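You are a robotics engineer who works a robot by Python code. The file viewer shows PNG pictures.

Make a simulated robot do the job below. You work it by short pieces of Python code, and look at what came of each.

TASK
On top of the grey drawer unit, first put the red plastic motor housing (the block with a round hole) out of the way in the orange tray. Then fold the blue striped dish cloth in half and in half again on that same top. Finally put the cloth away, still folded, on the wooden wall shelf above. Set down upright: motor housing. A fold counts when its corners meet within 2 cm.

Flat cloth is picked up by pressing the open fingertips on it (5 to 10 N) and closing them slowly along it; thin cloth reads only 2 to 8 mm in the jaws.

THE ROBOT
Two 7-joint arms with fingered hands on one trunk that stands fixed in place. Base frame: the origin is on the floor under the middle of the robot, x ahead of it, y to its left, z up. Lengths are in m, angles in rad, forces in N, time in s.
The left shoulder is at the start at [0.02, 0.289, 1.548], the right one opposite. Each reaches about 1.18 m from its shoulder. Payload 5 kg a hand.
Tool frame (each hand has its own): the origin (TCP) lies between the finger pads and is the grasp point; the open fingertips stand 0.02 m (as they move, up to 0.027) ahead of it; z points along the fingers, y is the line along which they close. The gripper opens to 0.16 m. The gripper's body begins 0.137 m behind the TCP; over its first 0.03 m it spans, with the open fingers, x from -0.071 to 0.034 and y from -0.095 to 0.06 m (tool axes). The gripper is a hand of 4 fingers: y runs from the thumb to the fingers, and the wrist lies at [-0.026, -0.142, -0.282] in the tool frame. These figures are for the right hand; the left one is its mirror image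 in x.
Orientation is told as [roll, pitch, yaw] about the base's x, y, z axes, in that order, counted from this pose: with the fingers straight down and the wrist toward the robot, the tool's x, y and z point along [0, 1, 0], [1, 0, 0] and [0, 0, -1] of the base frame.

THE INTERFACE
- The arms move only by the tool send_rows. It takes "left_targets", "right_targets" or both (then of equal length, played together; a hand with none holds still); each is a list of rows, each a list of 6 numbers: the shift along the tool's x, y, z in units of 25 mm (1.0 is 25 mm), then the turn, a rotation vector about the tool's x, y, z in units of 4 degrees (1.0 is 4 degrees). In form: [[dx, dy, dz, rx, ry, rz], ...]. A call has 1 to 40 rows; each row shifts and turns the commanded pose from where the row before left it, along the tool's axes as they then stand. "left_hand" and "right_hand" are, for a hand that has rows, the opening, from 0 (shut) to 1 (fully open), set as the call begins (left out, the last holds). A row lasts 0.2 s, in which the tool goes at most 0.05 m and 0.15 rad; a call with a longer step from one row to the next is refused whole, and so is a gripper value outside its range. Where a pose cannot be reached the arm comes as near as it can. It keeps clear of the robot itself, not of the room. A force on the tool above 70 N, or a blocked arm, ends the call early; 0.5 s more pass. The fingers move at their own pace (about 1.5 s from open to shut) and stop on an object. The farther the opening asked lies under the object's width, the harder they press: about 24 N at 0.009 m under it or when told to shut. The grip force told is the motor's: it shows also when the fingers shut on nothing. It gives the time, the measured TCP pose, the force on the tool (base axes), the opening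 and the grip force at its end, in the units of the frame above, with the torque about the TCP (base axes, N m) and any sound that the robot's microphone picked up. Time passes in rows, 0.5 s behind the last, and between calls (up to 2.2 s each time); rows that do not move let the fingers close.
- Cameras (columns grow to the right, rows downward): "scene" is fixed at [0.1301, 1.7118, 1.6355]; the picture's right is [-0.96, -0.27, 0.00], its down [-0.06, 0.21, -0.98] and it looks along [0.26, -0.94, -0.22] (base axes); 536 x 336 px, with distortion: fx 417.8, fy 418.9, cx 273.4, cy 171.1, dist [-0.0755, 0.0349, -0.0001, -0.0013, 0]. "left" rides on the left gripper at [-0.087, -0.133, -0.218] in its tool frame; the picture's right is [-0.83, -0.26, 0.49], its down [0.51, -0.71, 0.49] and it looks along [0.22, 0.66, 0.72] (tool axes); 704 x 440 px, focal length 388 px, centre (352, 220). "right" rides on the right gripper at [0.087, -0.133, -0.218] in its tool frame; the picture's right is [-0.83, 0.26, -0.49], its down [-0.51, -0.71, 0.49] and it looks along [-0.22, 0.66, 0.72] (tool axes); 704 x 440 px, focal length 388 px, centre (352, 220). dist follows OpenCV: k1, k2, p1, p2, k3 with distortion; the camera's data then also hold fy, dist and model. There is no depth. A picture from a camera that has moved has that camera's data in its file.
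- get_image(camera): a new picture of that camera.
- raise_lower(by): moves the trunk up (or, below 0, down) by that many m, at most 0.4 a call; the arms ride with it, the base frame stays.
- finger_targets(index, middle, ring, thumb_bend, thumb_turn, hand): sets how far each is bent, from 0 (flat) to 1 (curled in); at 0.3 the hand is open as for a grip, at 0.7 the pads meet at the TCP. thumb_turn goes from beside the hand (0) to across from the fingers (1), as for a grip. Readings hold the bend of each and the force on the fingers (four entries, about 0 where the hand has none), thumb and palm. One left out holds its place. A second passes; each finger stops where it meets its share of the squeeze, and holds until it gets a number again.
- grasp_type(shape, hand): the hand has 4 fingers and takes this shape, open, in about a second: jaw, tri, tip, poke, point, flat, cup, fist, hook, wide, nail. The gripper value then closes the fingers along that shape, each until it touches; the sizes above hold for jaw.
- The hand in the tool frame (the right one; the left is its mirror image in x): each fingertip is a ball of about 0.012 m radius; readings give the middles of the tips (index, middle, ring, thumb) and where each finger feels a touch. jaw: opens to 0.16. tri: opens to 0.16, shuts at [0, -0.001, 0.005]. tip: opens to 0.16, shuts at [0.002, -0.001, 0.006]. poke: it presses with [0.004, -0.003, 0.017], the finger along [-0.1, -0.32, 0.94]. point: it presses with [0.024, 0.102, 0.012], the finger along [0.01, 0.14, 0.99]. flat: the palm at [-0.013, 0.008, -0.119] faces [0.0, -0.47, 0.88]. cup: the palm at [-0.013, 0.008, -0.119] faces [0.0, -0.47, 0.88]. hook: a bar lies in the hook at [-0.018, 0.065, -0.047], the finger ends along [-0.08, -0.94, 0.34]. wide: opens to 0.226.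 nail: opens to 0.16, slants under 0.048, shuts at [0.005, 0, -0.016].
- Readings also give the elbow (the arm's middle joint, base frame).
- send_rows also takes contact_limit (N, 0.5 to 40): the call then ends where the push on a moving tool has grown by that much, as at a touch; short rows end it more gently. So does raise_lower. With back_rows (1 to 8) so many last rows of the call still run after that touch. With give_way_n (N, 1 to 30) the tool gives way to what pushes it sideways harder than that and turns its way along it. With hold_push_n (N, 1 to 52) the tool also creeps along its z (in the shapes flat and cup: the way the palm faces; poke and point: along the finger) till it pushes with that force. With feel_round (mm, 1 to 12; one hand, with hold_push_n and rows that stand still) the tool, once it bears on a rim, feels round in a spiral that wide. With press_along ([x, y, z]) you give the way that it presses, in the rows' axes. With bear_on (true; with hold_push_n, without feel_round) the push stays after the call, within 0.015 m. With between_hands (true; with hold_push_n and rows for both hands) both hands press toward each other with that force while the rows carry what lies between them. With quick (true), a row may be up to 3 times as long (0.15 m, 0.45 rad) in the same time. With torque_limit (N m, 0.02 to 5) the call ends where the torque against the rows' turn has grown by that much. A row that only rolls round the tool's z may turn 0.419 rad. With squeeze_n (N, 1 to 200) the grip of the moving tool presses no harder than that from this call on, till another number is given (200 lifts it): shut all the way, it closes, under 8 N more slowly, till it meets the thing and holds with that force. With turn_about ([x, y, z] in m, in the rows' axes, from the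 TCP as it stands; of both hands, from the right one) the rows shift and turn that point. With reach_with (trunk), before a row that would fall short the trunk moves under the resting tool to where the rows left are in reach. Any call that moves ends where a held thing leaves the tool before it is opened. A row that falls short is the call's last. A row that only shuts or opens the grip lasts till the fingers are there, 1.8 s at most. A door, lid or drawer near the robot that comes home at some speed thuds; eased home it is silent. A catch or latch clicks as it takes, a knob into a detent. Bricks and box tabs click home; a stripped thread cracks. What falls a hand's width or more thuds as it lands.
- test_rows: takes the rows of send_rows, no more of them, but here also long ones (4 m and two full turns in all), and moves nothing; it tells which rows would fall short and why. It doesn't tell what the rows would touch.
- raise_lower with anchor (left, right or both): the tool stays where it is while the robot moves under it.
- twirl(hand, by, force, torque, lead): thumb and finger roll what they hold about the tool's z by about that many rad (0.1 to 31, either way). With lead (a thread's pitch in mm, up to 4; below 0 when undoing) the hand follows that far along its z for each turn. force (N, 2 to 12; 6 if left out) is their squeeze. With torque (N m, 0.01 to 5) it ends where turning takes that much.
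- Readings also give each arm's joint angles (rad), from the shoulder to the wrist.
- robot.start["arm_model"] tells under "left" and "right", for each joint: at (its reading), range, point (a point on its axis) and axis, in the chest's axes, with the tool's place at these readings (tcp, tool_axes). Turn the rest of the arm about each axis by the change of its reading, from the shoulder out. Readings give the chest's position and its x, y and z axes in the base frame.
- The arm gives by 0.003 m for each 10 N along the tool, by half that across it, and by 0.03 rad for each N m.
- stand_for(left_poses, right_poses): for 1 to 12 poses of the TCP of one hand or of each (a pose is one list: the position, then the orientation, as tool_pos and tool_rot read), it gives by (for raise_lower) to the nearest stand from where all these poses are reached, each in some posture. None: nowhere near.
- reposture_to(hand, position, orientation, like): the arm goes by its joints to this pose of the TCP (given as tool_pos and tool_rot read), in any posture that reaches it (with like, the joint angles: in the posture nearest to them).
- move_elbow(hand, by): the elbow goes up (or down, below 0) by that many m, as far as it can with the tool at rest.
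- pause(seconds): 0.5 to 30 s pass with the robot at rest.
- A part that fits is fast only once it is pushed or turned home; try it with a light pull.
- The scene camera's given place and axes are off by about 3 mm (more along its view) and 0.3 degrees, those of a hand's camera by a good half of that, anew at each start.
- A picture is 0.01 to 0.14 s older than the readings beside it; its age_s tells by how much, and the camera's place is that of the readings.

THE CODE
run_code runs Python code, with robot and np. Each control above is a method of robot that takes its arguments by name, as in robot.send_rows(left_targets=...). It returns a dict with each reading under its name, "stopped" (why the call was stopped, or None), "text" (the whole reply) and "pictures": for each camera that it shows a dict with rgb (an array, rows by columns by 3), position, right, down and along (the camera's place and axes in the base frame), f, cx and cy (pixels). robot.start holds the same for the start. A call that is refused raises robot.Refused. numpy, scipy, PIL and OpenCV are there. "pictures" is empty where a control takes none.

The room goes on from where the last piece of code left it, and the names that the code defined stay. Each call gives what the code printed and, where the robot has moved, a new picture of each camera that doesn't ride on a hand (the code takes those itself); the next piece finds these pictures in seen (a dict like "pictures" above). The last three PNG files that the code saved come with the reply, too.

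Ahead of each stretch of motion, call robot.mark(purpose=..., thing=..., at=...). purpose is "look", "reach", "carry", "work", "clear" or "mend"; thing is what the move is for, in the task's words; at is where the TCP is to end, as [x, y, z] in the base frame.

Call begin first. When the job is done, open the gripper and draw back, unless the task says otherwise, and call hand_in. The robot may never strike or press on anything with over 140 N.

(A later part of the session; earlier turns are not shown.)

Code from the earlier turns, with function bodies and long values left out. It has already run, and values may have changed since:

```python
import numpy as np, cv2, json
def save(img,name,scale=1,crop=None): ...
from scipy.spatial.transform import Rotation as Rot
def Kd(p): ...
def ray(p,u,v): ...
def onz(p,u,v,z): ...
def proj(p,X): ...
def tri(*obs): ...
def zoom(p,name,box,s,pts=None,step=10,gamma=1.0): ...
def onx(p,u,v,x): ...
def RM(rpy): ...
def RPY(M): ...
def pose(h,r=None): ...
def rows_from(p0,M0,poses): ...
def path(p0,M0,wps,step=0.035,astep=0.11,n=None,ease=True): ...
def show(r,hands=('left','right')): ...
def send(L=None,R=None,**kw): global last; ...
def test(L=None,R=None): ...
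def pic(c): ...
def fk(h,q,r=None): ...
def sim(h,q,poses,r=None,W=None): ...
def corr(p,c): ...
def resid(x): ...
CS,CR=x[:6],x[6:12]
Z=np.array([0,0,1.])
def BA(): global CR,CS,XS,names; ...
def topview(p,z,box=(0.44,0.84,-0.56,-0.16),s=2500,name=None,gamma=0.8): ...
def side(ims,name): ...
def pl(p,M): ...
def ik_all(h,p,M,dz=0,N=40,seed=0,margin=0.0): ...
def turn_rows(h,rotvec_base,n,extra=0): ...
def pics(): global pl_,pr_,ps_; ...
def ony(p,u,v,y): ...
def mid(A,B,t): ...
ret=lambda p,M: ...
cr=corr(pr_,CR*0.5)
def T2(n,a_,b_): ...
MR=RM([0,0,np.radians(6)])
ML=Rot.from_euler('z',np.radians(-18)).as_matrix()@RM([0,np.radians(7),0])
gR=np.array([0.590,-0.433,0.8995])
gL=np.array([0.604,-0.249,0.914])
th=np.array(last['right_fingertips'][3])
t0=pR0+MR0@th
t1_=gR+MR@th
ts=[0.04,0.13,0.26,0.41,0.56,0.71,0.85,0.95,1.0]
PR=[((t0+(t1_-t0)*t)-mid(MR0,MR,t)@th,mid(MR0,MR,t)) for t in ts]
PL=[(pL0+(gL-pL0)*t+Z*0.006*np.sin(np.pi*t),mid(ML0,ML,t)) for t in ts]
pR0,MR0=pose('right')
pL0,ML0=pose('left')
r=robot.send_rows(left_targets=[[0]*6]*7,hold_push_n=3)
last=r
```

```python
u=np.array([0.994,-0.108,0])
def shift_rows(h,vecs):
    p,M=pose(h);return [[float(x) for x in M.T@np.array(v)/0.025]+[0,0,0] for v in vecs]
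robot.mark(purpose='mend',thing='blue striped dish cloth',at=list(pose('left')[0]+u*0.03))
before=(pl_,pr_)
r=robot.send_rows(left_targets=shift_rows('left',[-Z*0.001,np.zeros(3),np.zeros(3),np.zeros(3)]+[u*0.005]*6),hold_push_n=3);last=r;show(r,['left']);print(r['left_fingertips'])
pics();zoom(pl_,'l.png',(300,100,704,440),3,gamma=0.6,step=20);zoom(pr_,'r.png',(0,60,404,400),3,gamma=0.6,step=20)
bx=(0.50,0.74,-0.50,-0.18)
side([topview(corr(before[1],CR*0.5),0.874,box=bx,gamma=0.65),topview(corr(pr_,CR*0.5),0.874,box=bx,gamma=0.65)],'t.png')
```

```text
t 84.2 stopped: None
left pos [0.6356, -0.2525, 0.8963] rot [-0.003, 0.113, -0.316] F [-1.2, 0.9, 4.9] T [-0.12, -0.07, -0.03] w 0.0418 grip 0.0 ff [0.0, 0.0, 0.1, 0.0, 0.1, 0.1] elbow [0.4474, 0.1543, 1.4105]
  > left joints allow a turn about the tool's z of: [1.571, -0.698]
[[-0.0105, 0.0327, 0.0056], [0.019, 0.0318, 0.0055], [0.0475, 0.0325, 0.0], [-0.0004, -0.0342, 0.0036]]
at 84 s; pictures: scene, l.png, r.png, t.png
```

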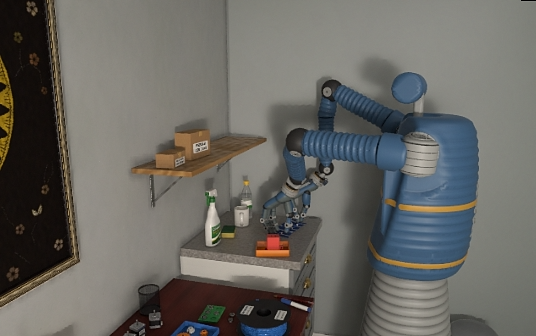

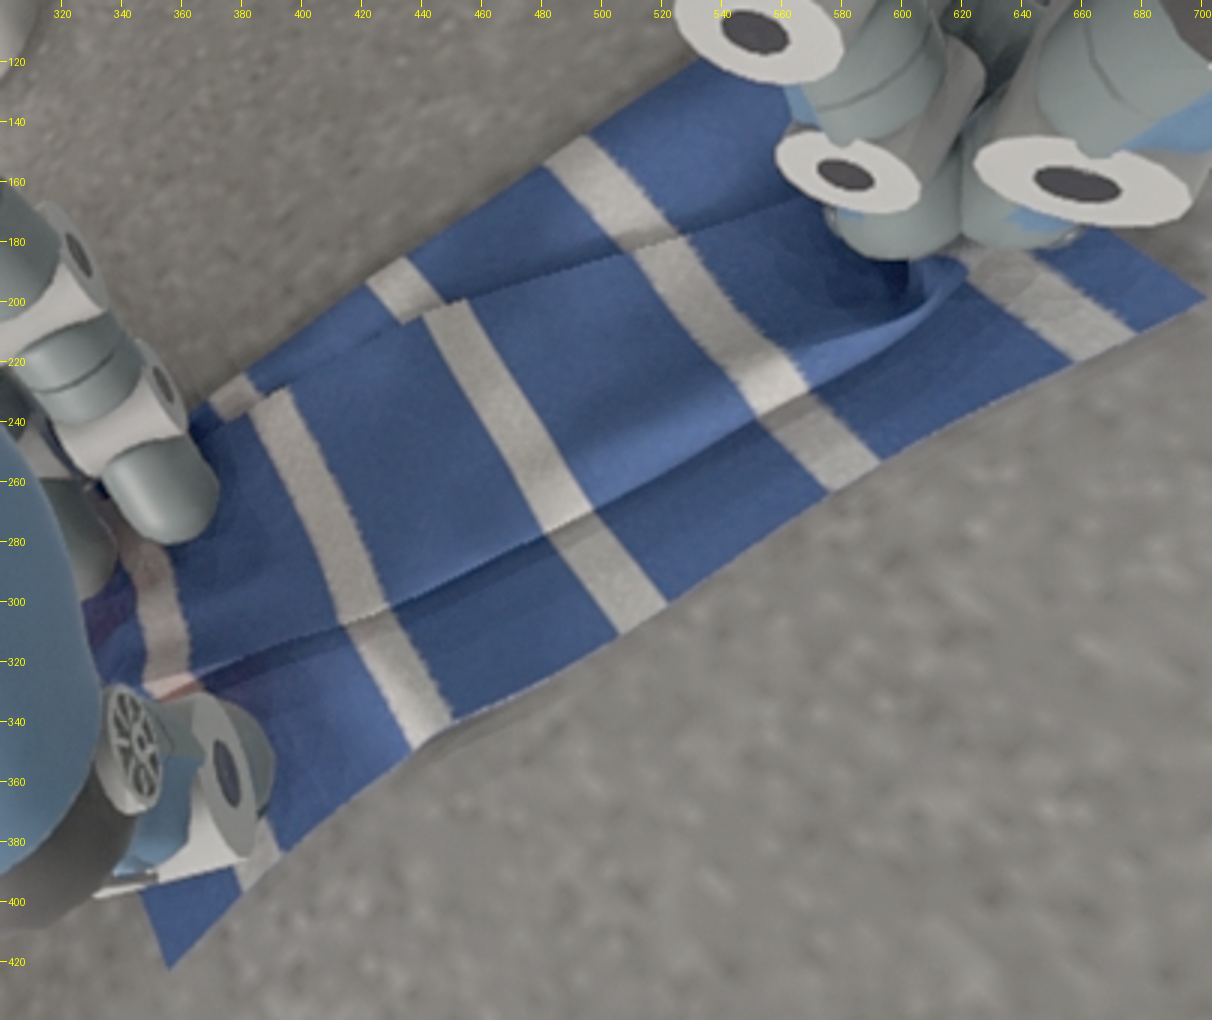

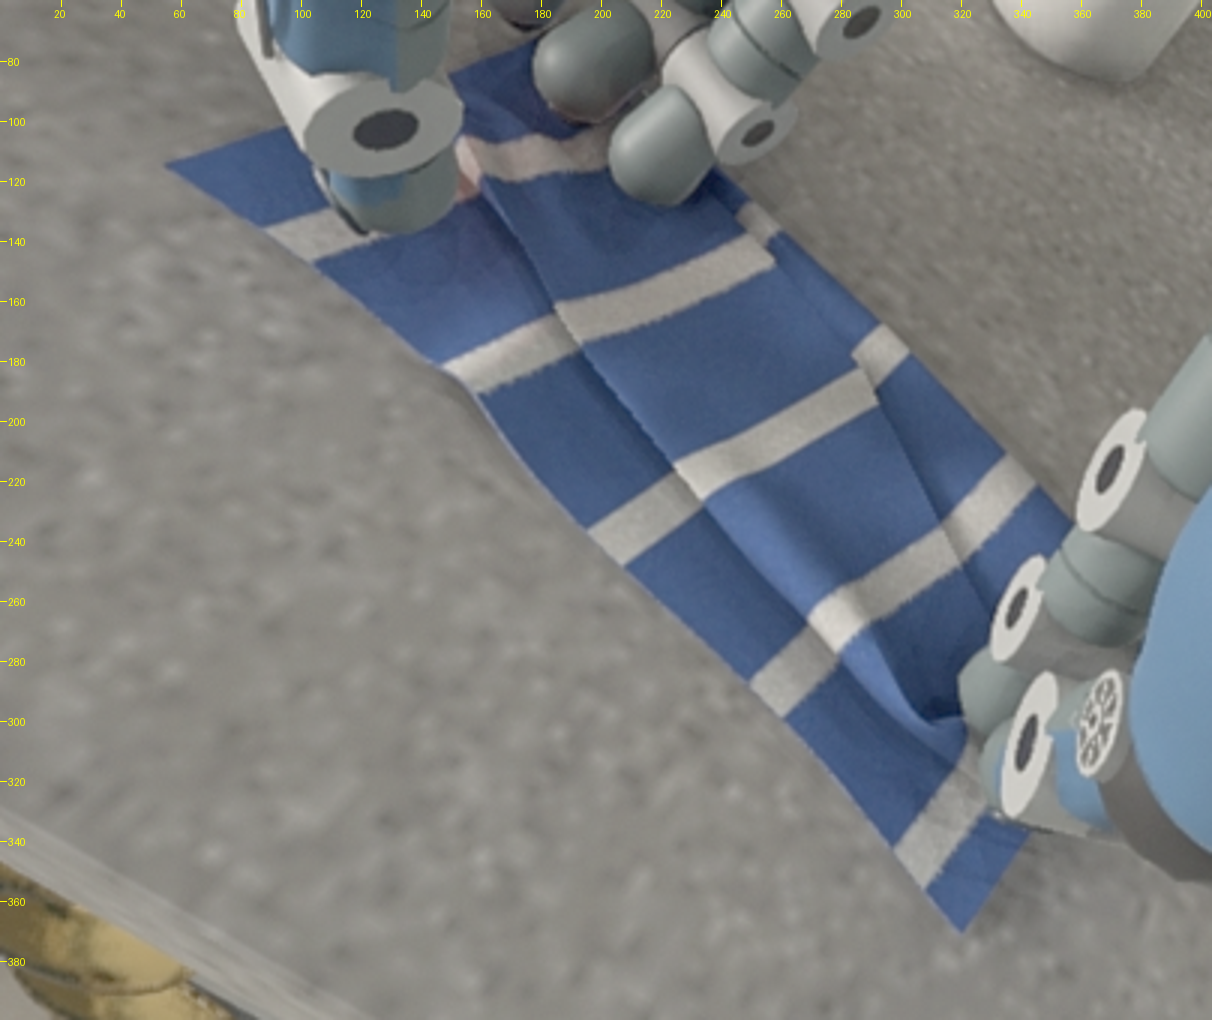

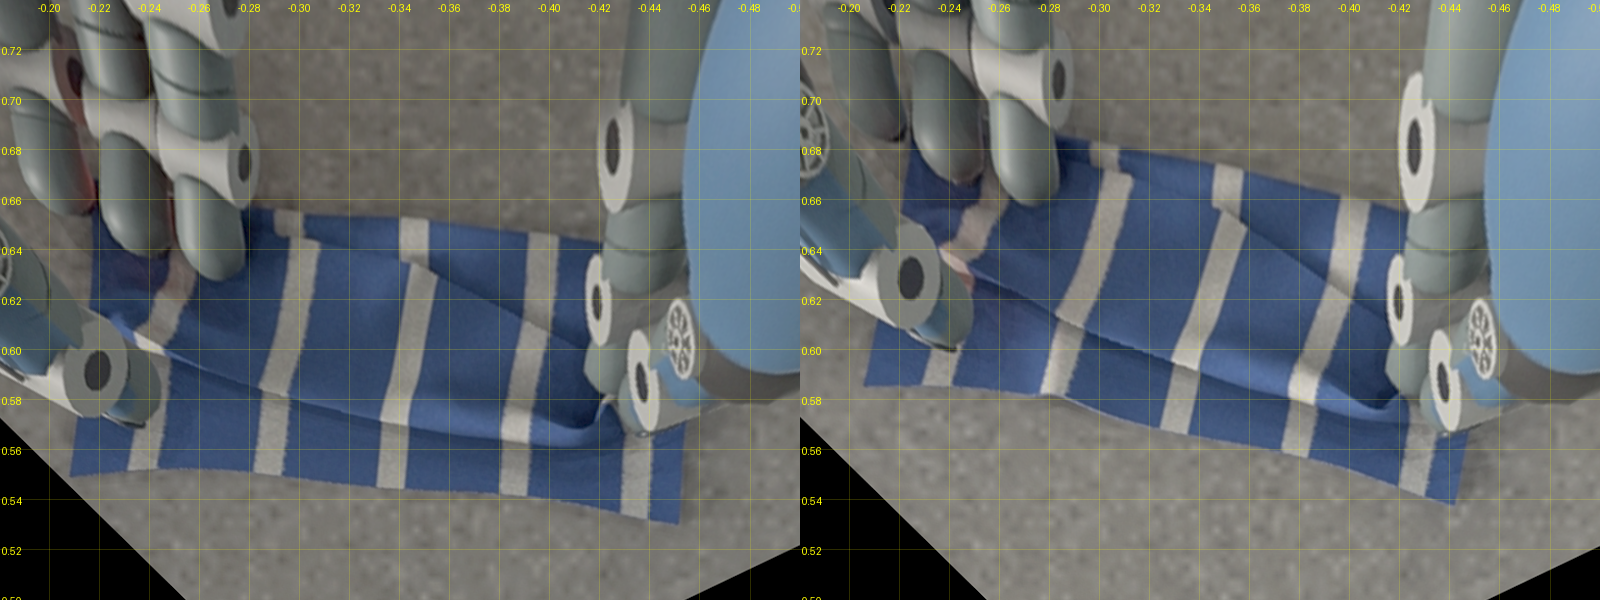

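```python
robot.mark(purpose='mend',thing='blue striped dish cloth',at=[0.556,-0.428,0.892])
pR0,MR0=pose('right')
gR=np.array([0.556,-0.428,0.897])
r=send(R=[(pR0+[-0.002,0,0.005],MR0),(pR0+[-0.011,0.002,0.009],MR0),(gR+[0.003,0,0.008],MR0),(gR,MR0)])
# left: level the hand about its fingertips, thumb drawn in a little
pL0,ML0=pose('left')
rows=turn_rows('left',ML0[:,0]*-0.135,4,2)
r=robot.send_rows(left_targets=[[0]*6]*2,right_targets=[[0]*6]*2,left_hand=0.16,hold_push_n=4);last=r;show(r)
r=robot.send_rows(left_targets=rows,hold_push_n=6,turn_about=[0,0.024,0.006]);last=r;show(r);print(r['left_fingertips'])
pics();zoom(pl_,'l.png',(300,100,704,440),3,gamma=0.6,step=20);zoom(pr_,'r.png',(0,40,404,380),3,gamma=0.6,step=20)
```

```text
t 85.4 stopped: None
right pos [0.5595, -0.4262, 0.8955] rot [-0.006, 0.003, 0.106] F [0.6, -0.1, 0.3] T [-0.01, -0.01, -0.04] w 0.0 grip 24.2 ff [0.1, 0.1, 0.0, 0.1, 0.0, 0.1] elbow [0.4032, -0.4034, 1.5948]
  > right joints allow a turn about the tool's z of: [0.873, -3.665]
t 87.3 stopped: None
left pos [0.6357, -0.2516, 0.8945] rot [0.001, 0.112, -0.317] F [-0.1, -0.7, 4.3] T [-0.02, -0.06, 0.0] w 0.0238 grip 0.0 ff [0.1, 0.0, 0.1, 0.0, 0.0, 0.1] elbow [0.4459, 0.156, 1.4126]
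right pos [0.5585, -0.4261, 0.8916] rot [-0.004, 0.007, 0.105] F [-0.2, -1.2, 4.4] T [0.04, 0.12, 0.01] w 0.0 grip 23.8 ff [0.0, 0.0, 0.0, 0.0, 0.0, 0.0] elbow [0.4064, -0.4039, 1.5912]
  > left joints allow a turn about the tool's z of: [1.571, -0.698]
  > right joints allow a turn about the tool's z of: [0.873, -3.84]
t 89.1 stopped: None
left pos [0.6351, -0.252, 0.891] rot [0.002, -0.018, -0.319] F [0.2, -0.6, 5.4] T [0.01, 0.09, 0.04] w 0.0251 grip 0.0 ff [0.0, 0.1, 0.0, 0.1, 3.4, 0.0] elbow [0.4468, 0.1542, 1.4182]
right pos [0.5586, -0.4262, 0.8916] rot [-0.003, 0.007, 0.105] F [-0.3, 1.7, 3.8] T [0.01, 0.08, -0.03] w 0.0 grip 23.7 ff [0.0, 0.0, 0.0, 0.1, 0.0, 0.1] elbow [0.4064, -0.4039, 1.5912]
  > left joints allow a turn about the tool's z of: [0.698, -0.873]
[[-0.0107, 0.0266, 0.0058], [0.0186, 0.0252, 0.0066], [0.0483, 0.0252, 0.0005], [0.0009, -0.0262, 0.0048]]
at 89 s; pictures: scene, l.png, r.png
```

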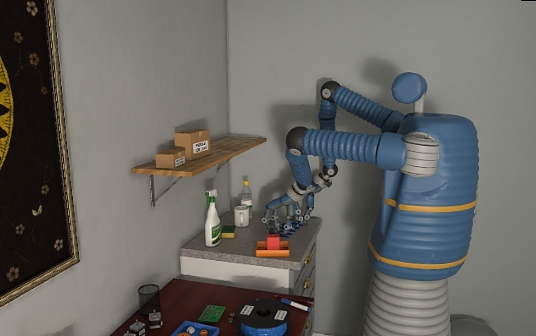

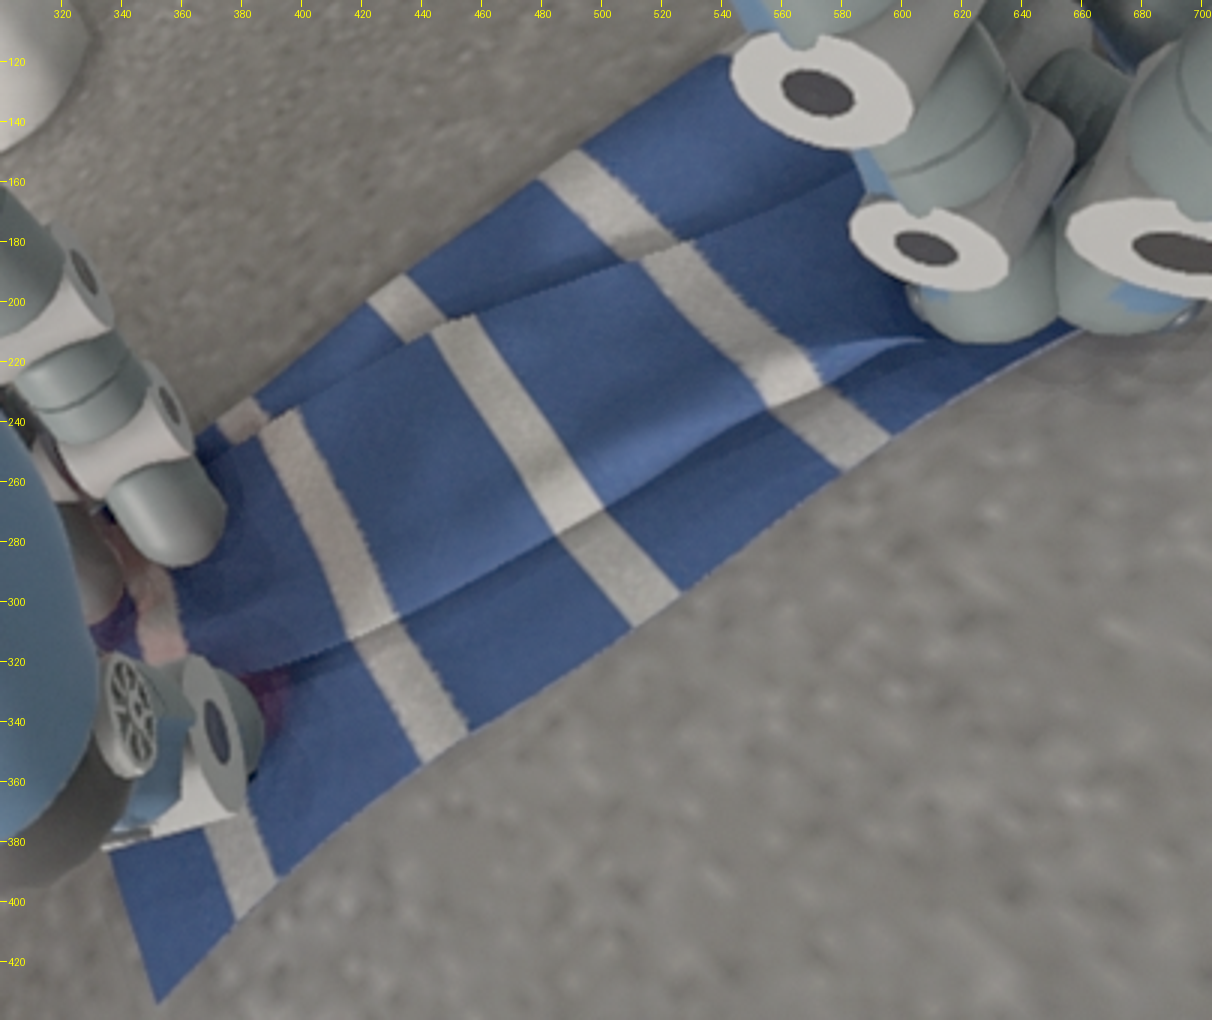

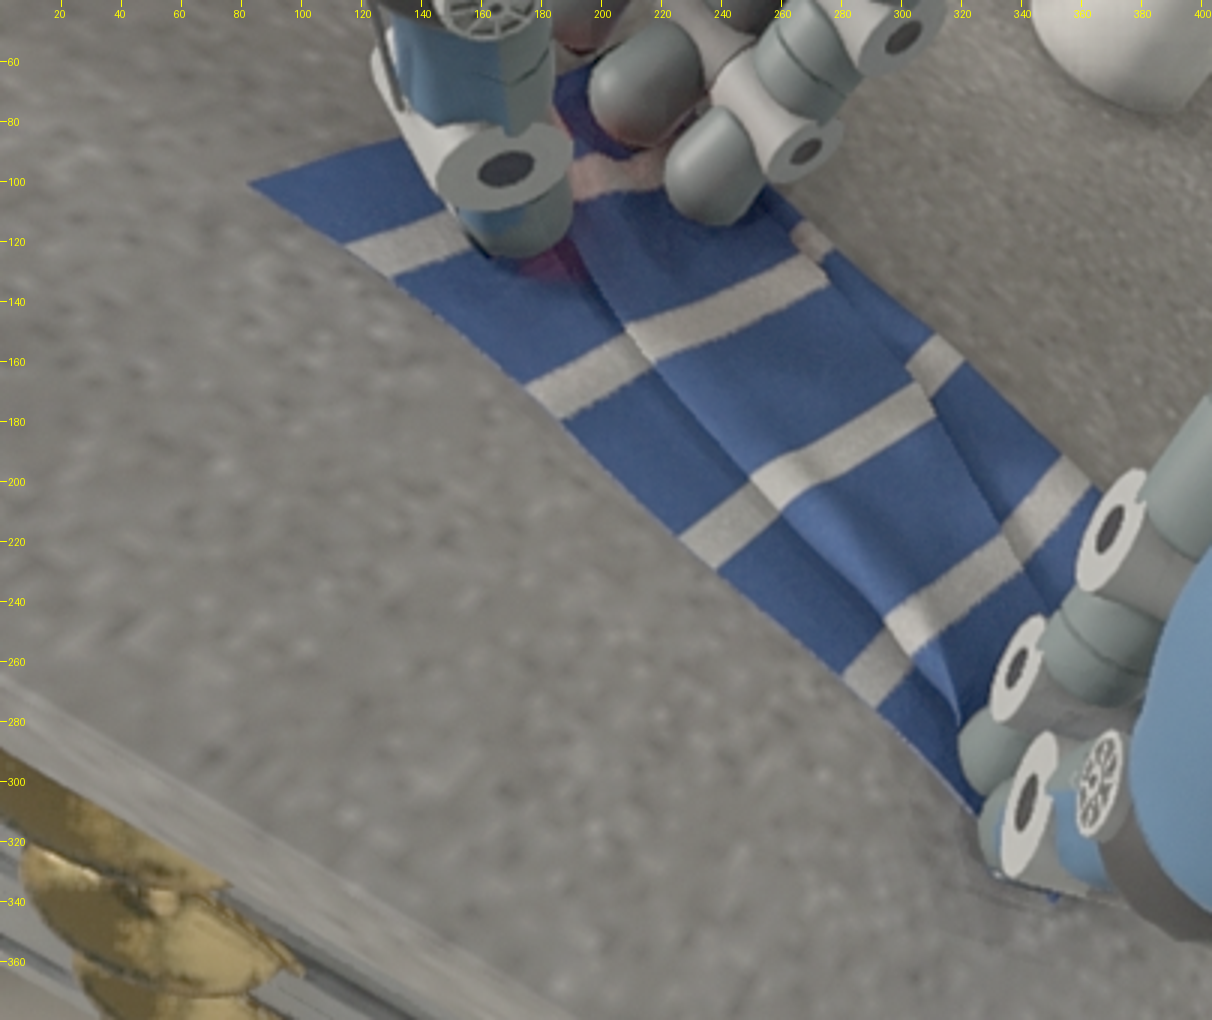

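```python
robot.mark(purpose='mend',thing='blue striped dish cloth',at=list(pose('left')[0]+pose('left')[1][:,1]*0.024))
sg=float(np.sign((pose('left')[1].T@pose('left')[1][:,0])[0]))
rows=[[0,0.012/0.025,0,0.008/np.radians(4),0,0],[0,0.012/0.025,0,0,0,0],[0]*6,[0]*6]
r=robot.send_rows(left_targets=rows,left_hand=0.46,hold_push_n=6);last=r;show(r);print(r['left_fingertips'])
pics();zoom(pl_,'l.png',(300,100,704,440),3,gamma=0.6,step=20);zoom(pr_,'r.png',(0,40,404,380),3,gamma=0.6,step=20)
```

```text
t 90.5 stopped: None
left pos [0.6579, -0.2604, 0.8907] rot [0.0, -0.01, -0.317] F [1.6, -0.6, 2.1] T [-0.02, -0.1, -0.01] w 0.0621 grip 8.6 ff [0.0, 0.0, 0.0, 0.1, 0.1, 0.0] elbow [0.4452, 0.1476, 1.4079]
right pos [0.5586, -0.4262, 0.8916] rot [-0.003, 0.007, 0.105] F [-0.6, 0.5, 4.1] T [0.02, 0.11, 0.06] w 0.0 grip 24.3 ff [0.1, 0.1, 0.0, 0.0, 0.0, 0.0] elbow [0.4064, -0.4039, 1.5912]
  > left joints allow a turn about the tool's z of: [0.524, -0.698]
[[-0.01, 0.0449, 0.0067], [0.0196, 0.0455, 0.0052], [0.0483, 0.0488, -0.0003], [-0.0013, -0.0269, 0.001]]
at 91 s; pictures: scene, l.png, r.png
```

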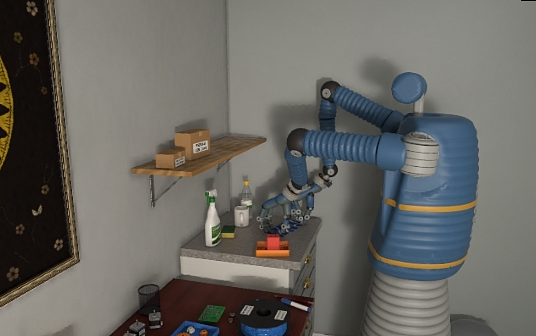

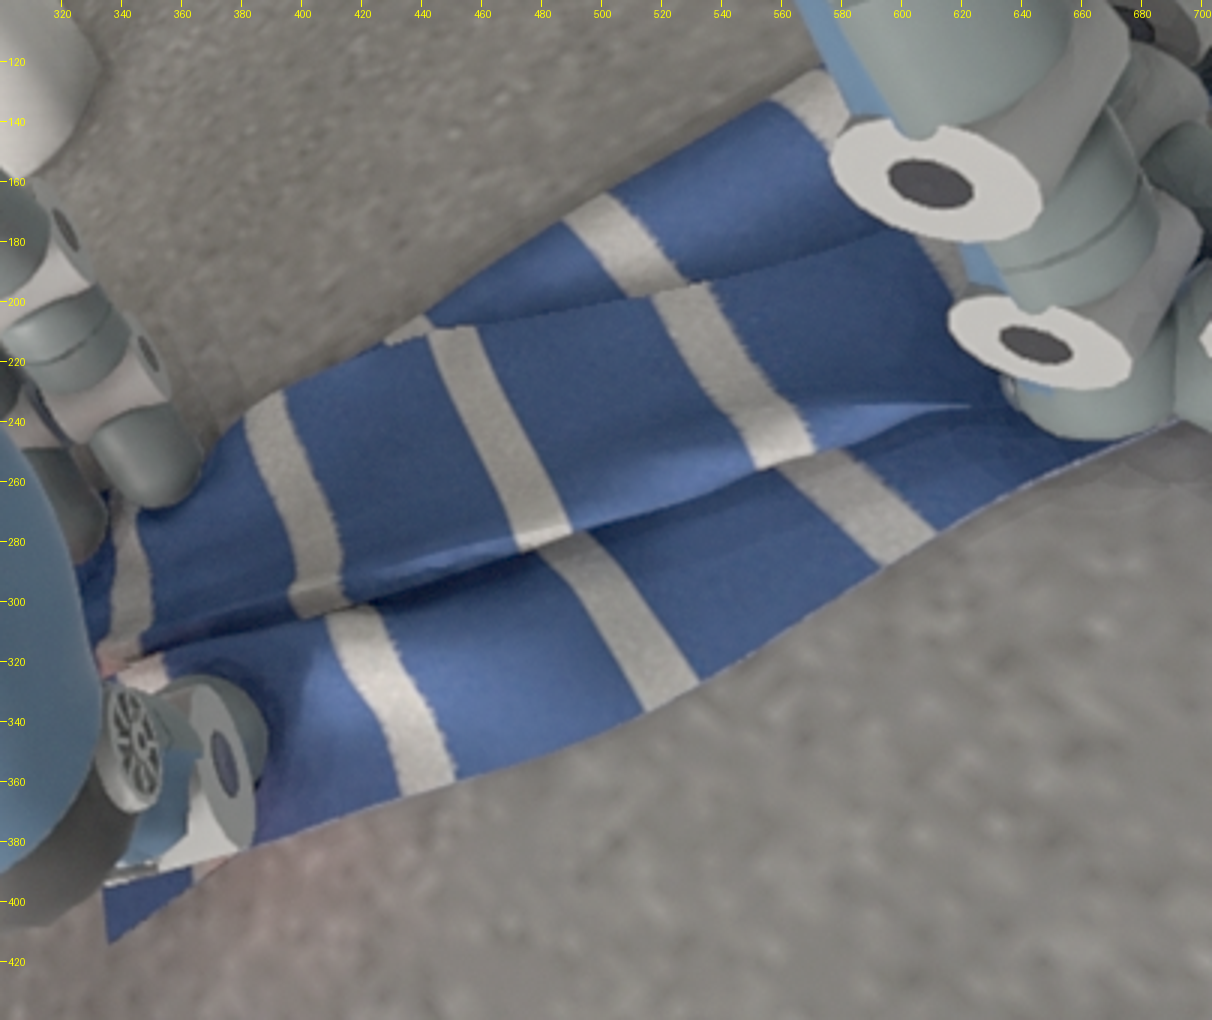

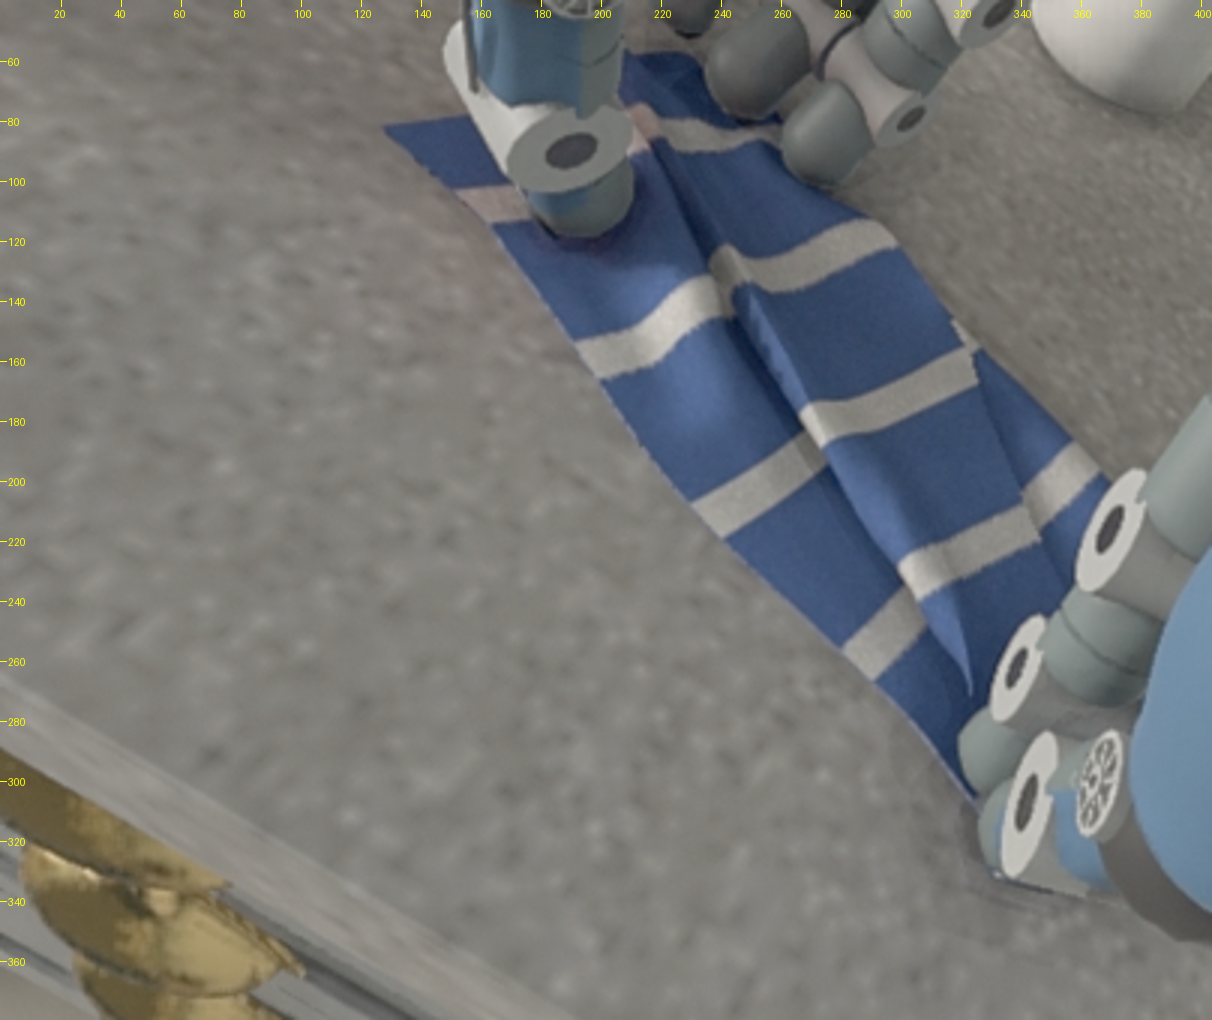

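```python
print(last['left_bend'])
r=robot.pause(seconds=0.5);last=r;show(r);print(r['left_fingertips'],r['left_bend'])
pics()
bx=(0.50,0.76,-0.50,-0.18)
side([topview(pl_,0.874,box=bx,gamma=0.65),topview(corr(pr_,CR*0.5),0.874,box=bx,gamma=0.65)],'t.png')
zoom(pr_,'r.png',(100,30,340,230),6,gamma=0.6,step=20);zoom(ps_,'s.png',(255,195,325,250),14,gamma=0.7)
for h in ('left','right'):
    p,M=pose(h);print(h,np.array(last[h+'_fingertips'])@M.T+p)
```

```text
[0.54, 0.54, 0.52, 0.59, 1.0]
t 91.7 stopped: None
left pos [0.6583, -0.2593, 0.891] rot [0.0, -0.01, -0.315] F [0.5, -1.1, 4.6] T [0.01, -0.04, 0.04] w 0.053 grip 0.5 ff [0.0, 0.1, 0.0, 0.0, 1.4, 0.0] elbow [0.4459, 0.1471, 1.4102]
right pos [0.5586, -0.4262, 0.8916] rot [-0.004, 0.007, 0.105] F [-0.8, -0.1, 4.5] T [0.02, 0.09, 0.02] w 0.0 grip 24.6 ff [0.1, 0.0, 0.1, 0.0, 0.1, 0.0] elbow [0.4064, -0.4039, 1.5912]
[[-0.0094, 0.0446, 0.0067], [0.0189, 0.0395, 0.0062], [0.0483, 0.0376, -0.0001], [-0.0001, -0.0354, 0.0043]] [0.53, 0.56, 0.58, 0.59, 1.0]
left [[ 0.6979 -0.2821  0.8847]
 [ 0.7018 -0.2536  0.8852]
 [ 0.709  -0.225   0.8915]
 [ 0.6247 -0.2484  0.8863]]
right [[ 0.5611 -0.4145  0.8846]
 [ 0.562  -0.4453  0.8863]
 [ 0.5695 -0.4732  0.8918]
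 [ 0.5483 -0.4284  0.8869]]
at 92 s; pictures: scene, t.png, r.png, s.png
```

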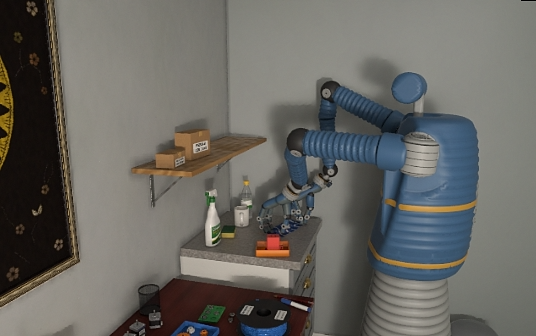

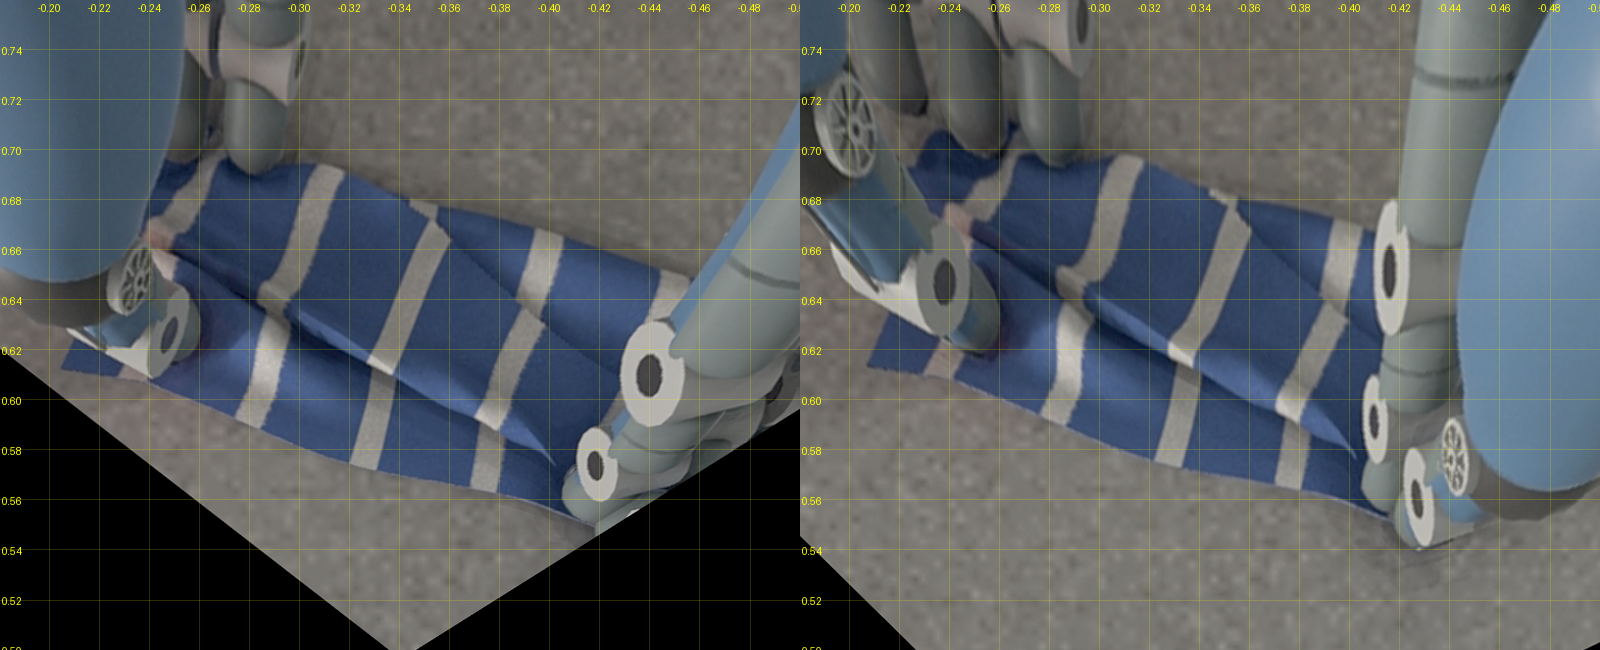

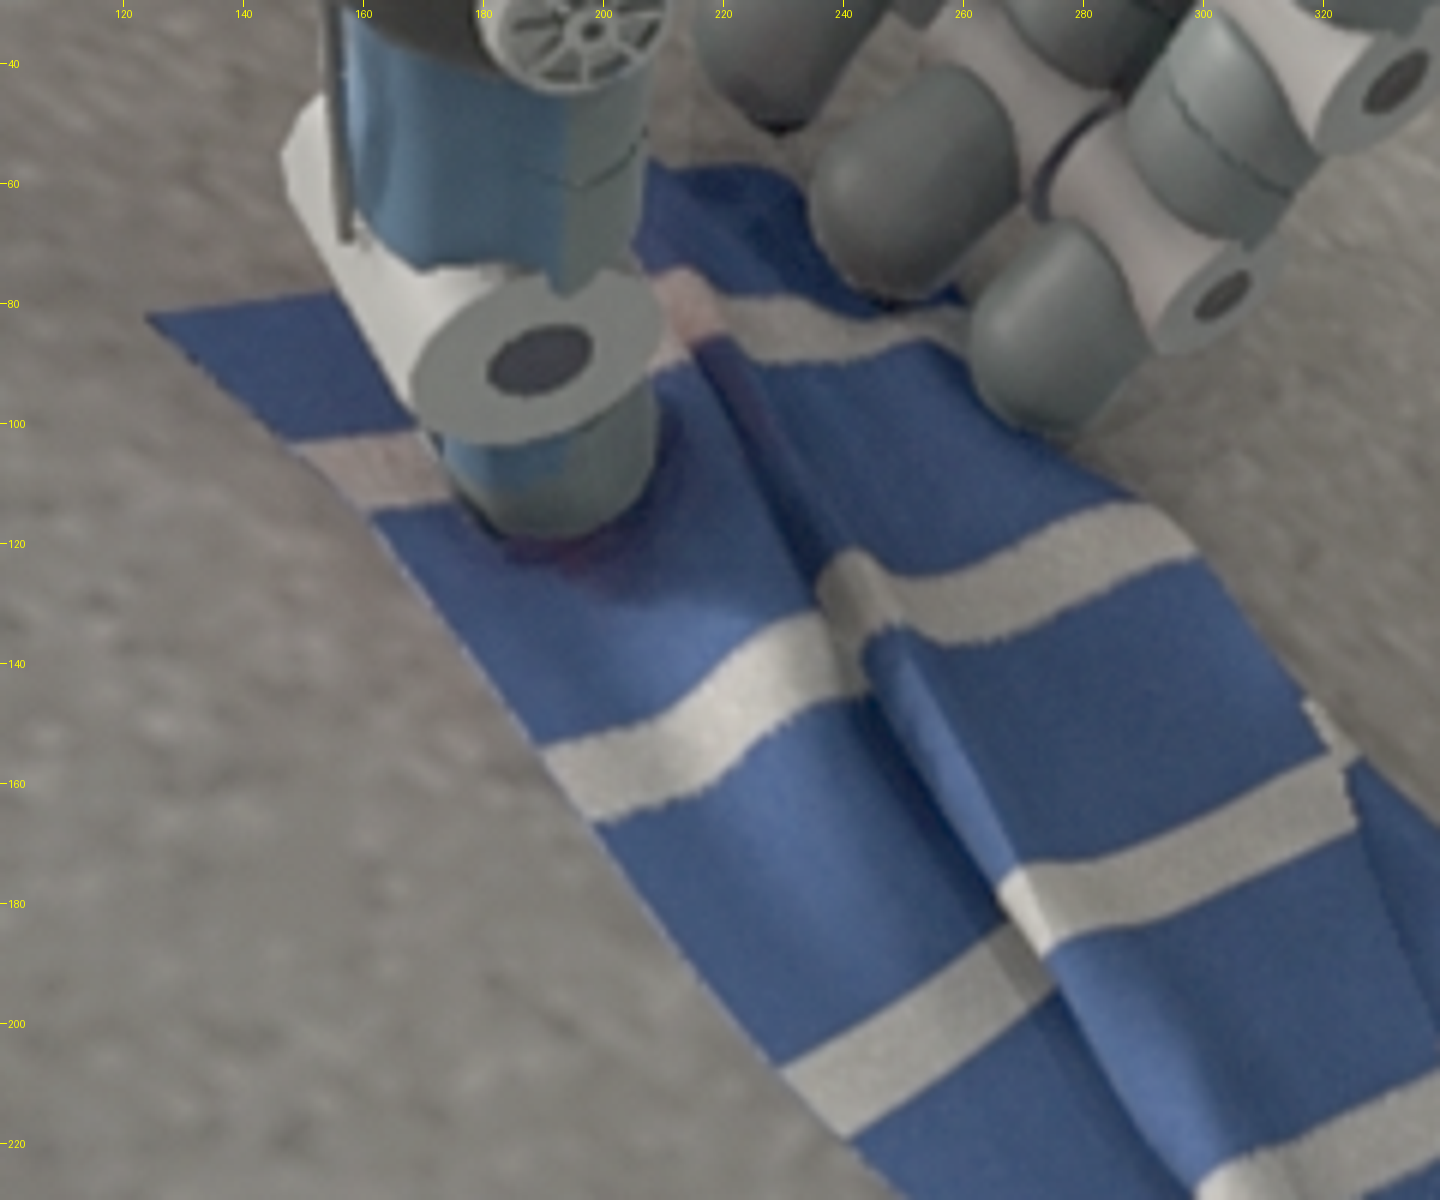

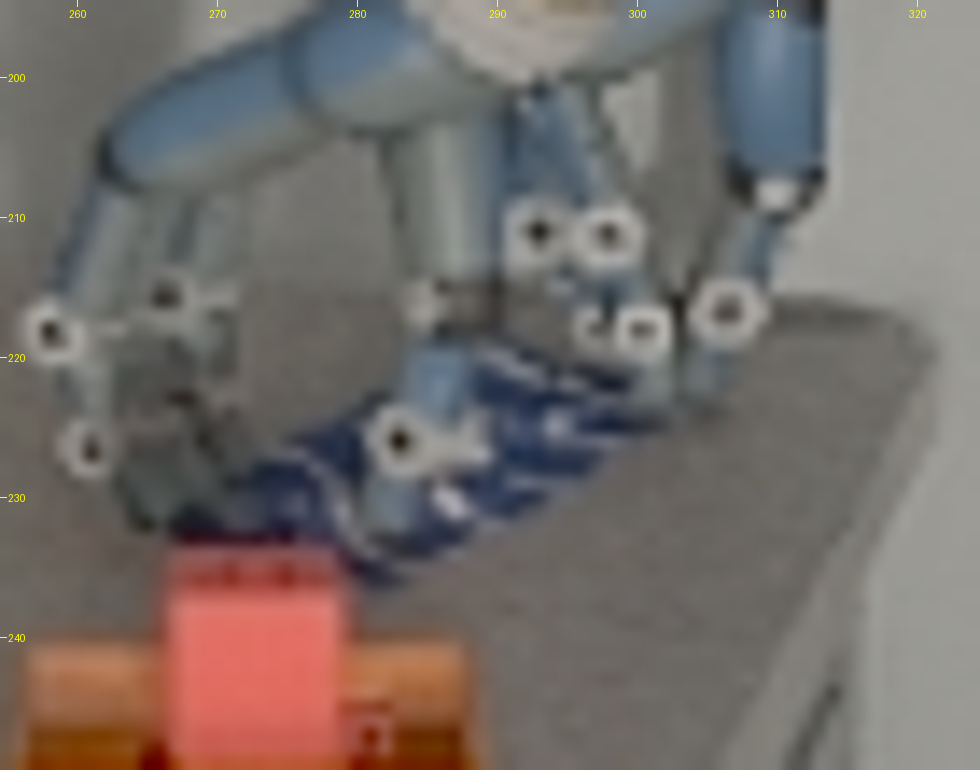

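```python
robot.mark(purpose='mend',thing='blue striped dish cloth',at=[0.765,-0.228,0.897])
pL0,ML0=pose('left')
ML=Rot.from_euler('z',np.radians(-14)).as_matrix()@RM([0,np.radians(10),0])
tipm=np.array([0.004,0.032,0.006])
tg=np.array([0.683,-0.262,0.888]);gL=tg-ML@tipm
r=send(L=[(pL0+[0,0,0.007],mid(ML0,ML,0.15)),(pL0+[-0.001,0,0.017],mid(ML0,ML,0.5)),(gL+[0,0,0.016],mid(ML0,ML,0.9)),(gL+[0,0,0.009],ML),(gL+[0,0,0.002],ML)],left_hand=0.25)
r=robot.send_rows(right_targets=turn_rows('right',pose('right')[1][:,0]*0.05,2,2),hold_push_n=7);last=r;show(r,['right'])
r=robot.send_rows(left_targets=[[0]*6]*5,hold_push_n=3);last=r;show(r);print(r['left_fingertips'])
def tops(bx=(0.48,0.82,-0.50,-0.16),z=0.874,s=2300):
    side([topview(pl_,z,box=bx,gamma=0.65,s=s),topview(corr(pr_,CR*0.5),z,box=bx,gamma=0.65,s=s)],'t.png')
pics();zoom(pl_,'l.png',(300,100,704,440),3,gamma=0.6,step=20);zoom(pr_,'r.png',(0,20,404,360),3,gamma=0.6,step=20);tops()
```

```text
t 93.2 stopped: stopped in row 5 (left hand): the held thing left the tool; the commanded pose is now the measured one
left pos [0.6512, -0.2584, 0.911] rot [0.004, 0.164, -0.254] F [-0.9, -0.2, -0.1] T [-0.08, -0.08, 0.02] w 0.0403 grip 0.0 ff [0.1, 0.0, 0.0, 0.1, 0.1, 0.0] elbow [0.4422, 0.1412, 1.4153]
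  > left joints allow a turn about the tool's z of: [1.396, -0.524]
  > stopped in row 5 (left hand): the held thing left the tool; the commanded pose is now the measured one
t 94.1 stopped: None
right pos [0.5596, -0.4275, 0.8911] rot [0.001, 0.053, 0.107] F [0.2, -0.1, 6.2] T [0.07, -0.06, 0.01] w 0.0 grip 23.7 ff [0.0, 0.1, 0.1, 0.0, 0.0, 0.0] elbow [0.4029, -0.404, 1.597]
  > right joints allow a turn about the tool's z of: [0.873, -3.491]
t 95.9 stopped: None
left pos [0.6498, -0.2581, 0.9048] rot [0.002, 0.163, -0.252] F [-0.6, 0.6, 0.3] T [-0.03, -0.02, 0.0] w 0.0398 grip 0.1 ff [0.1, 0.0, 0.1, 0.1, 0.0, 0.0] elbow [0.4427, 0.1396, 1.4103]
right pos [0.5593, -0.4274, 0.8912] rot [-0.001, 0.053, 0.107] F [0.8, -0.5, 5.2] T [0.05, -0.04, 0.0] w 0.0 grip 24.0 ff [0.0, 0.1, 0.0, 0.0, 0.0, 0.0] elbow [0.4065, -0.4041, 1.5957]
  > left joints allow a turn about the tool's z of: [1.396, -0.524]
[[-0.0103, 0.0321, 0.0058], [0.019, 0.0321, 0.0057], [0.0484, 0.0325, 0.0], [0.0001, -0.0337, 0.0037]]
at 98 s; pictures: scene, l.png, r.png, t.png
```

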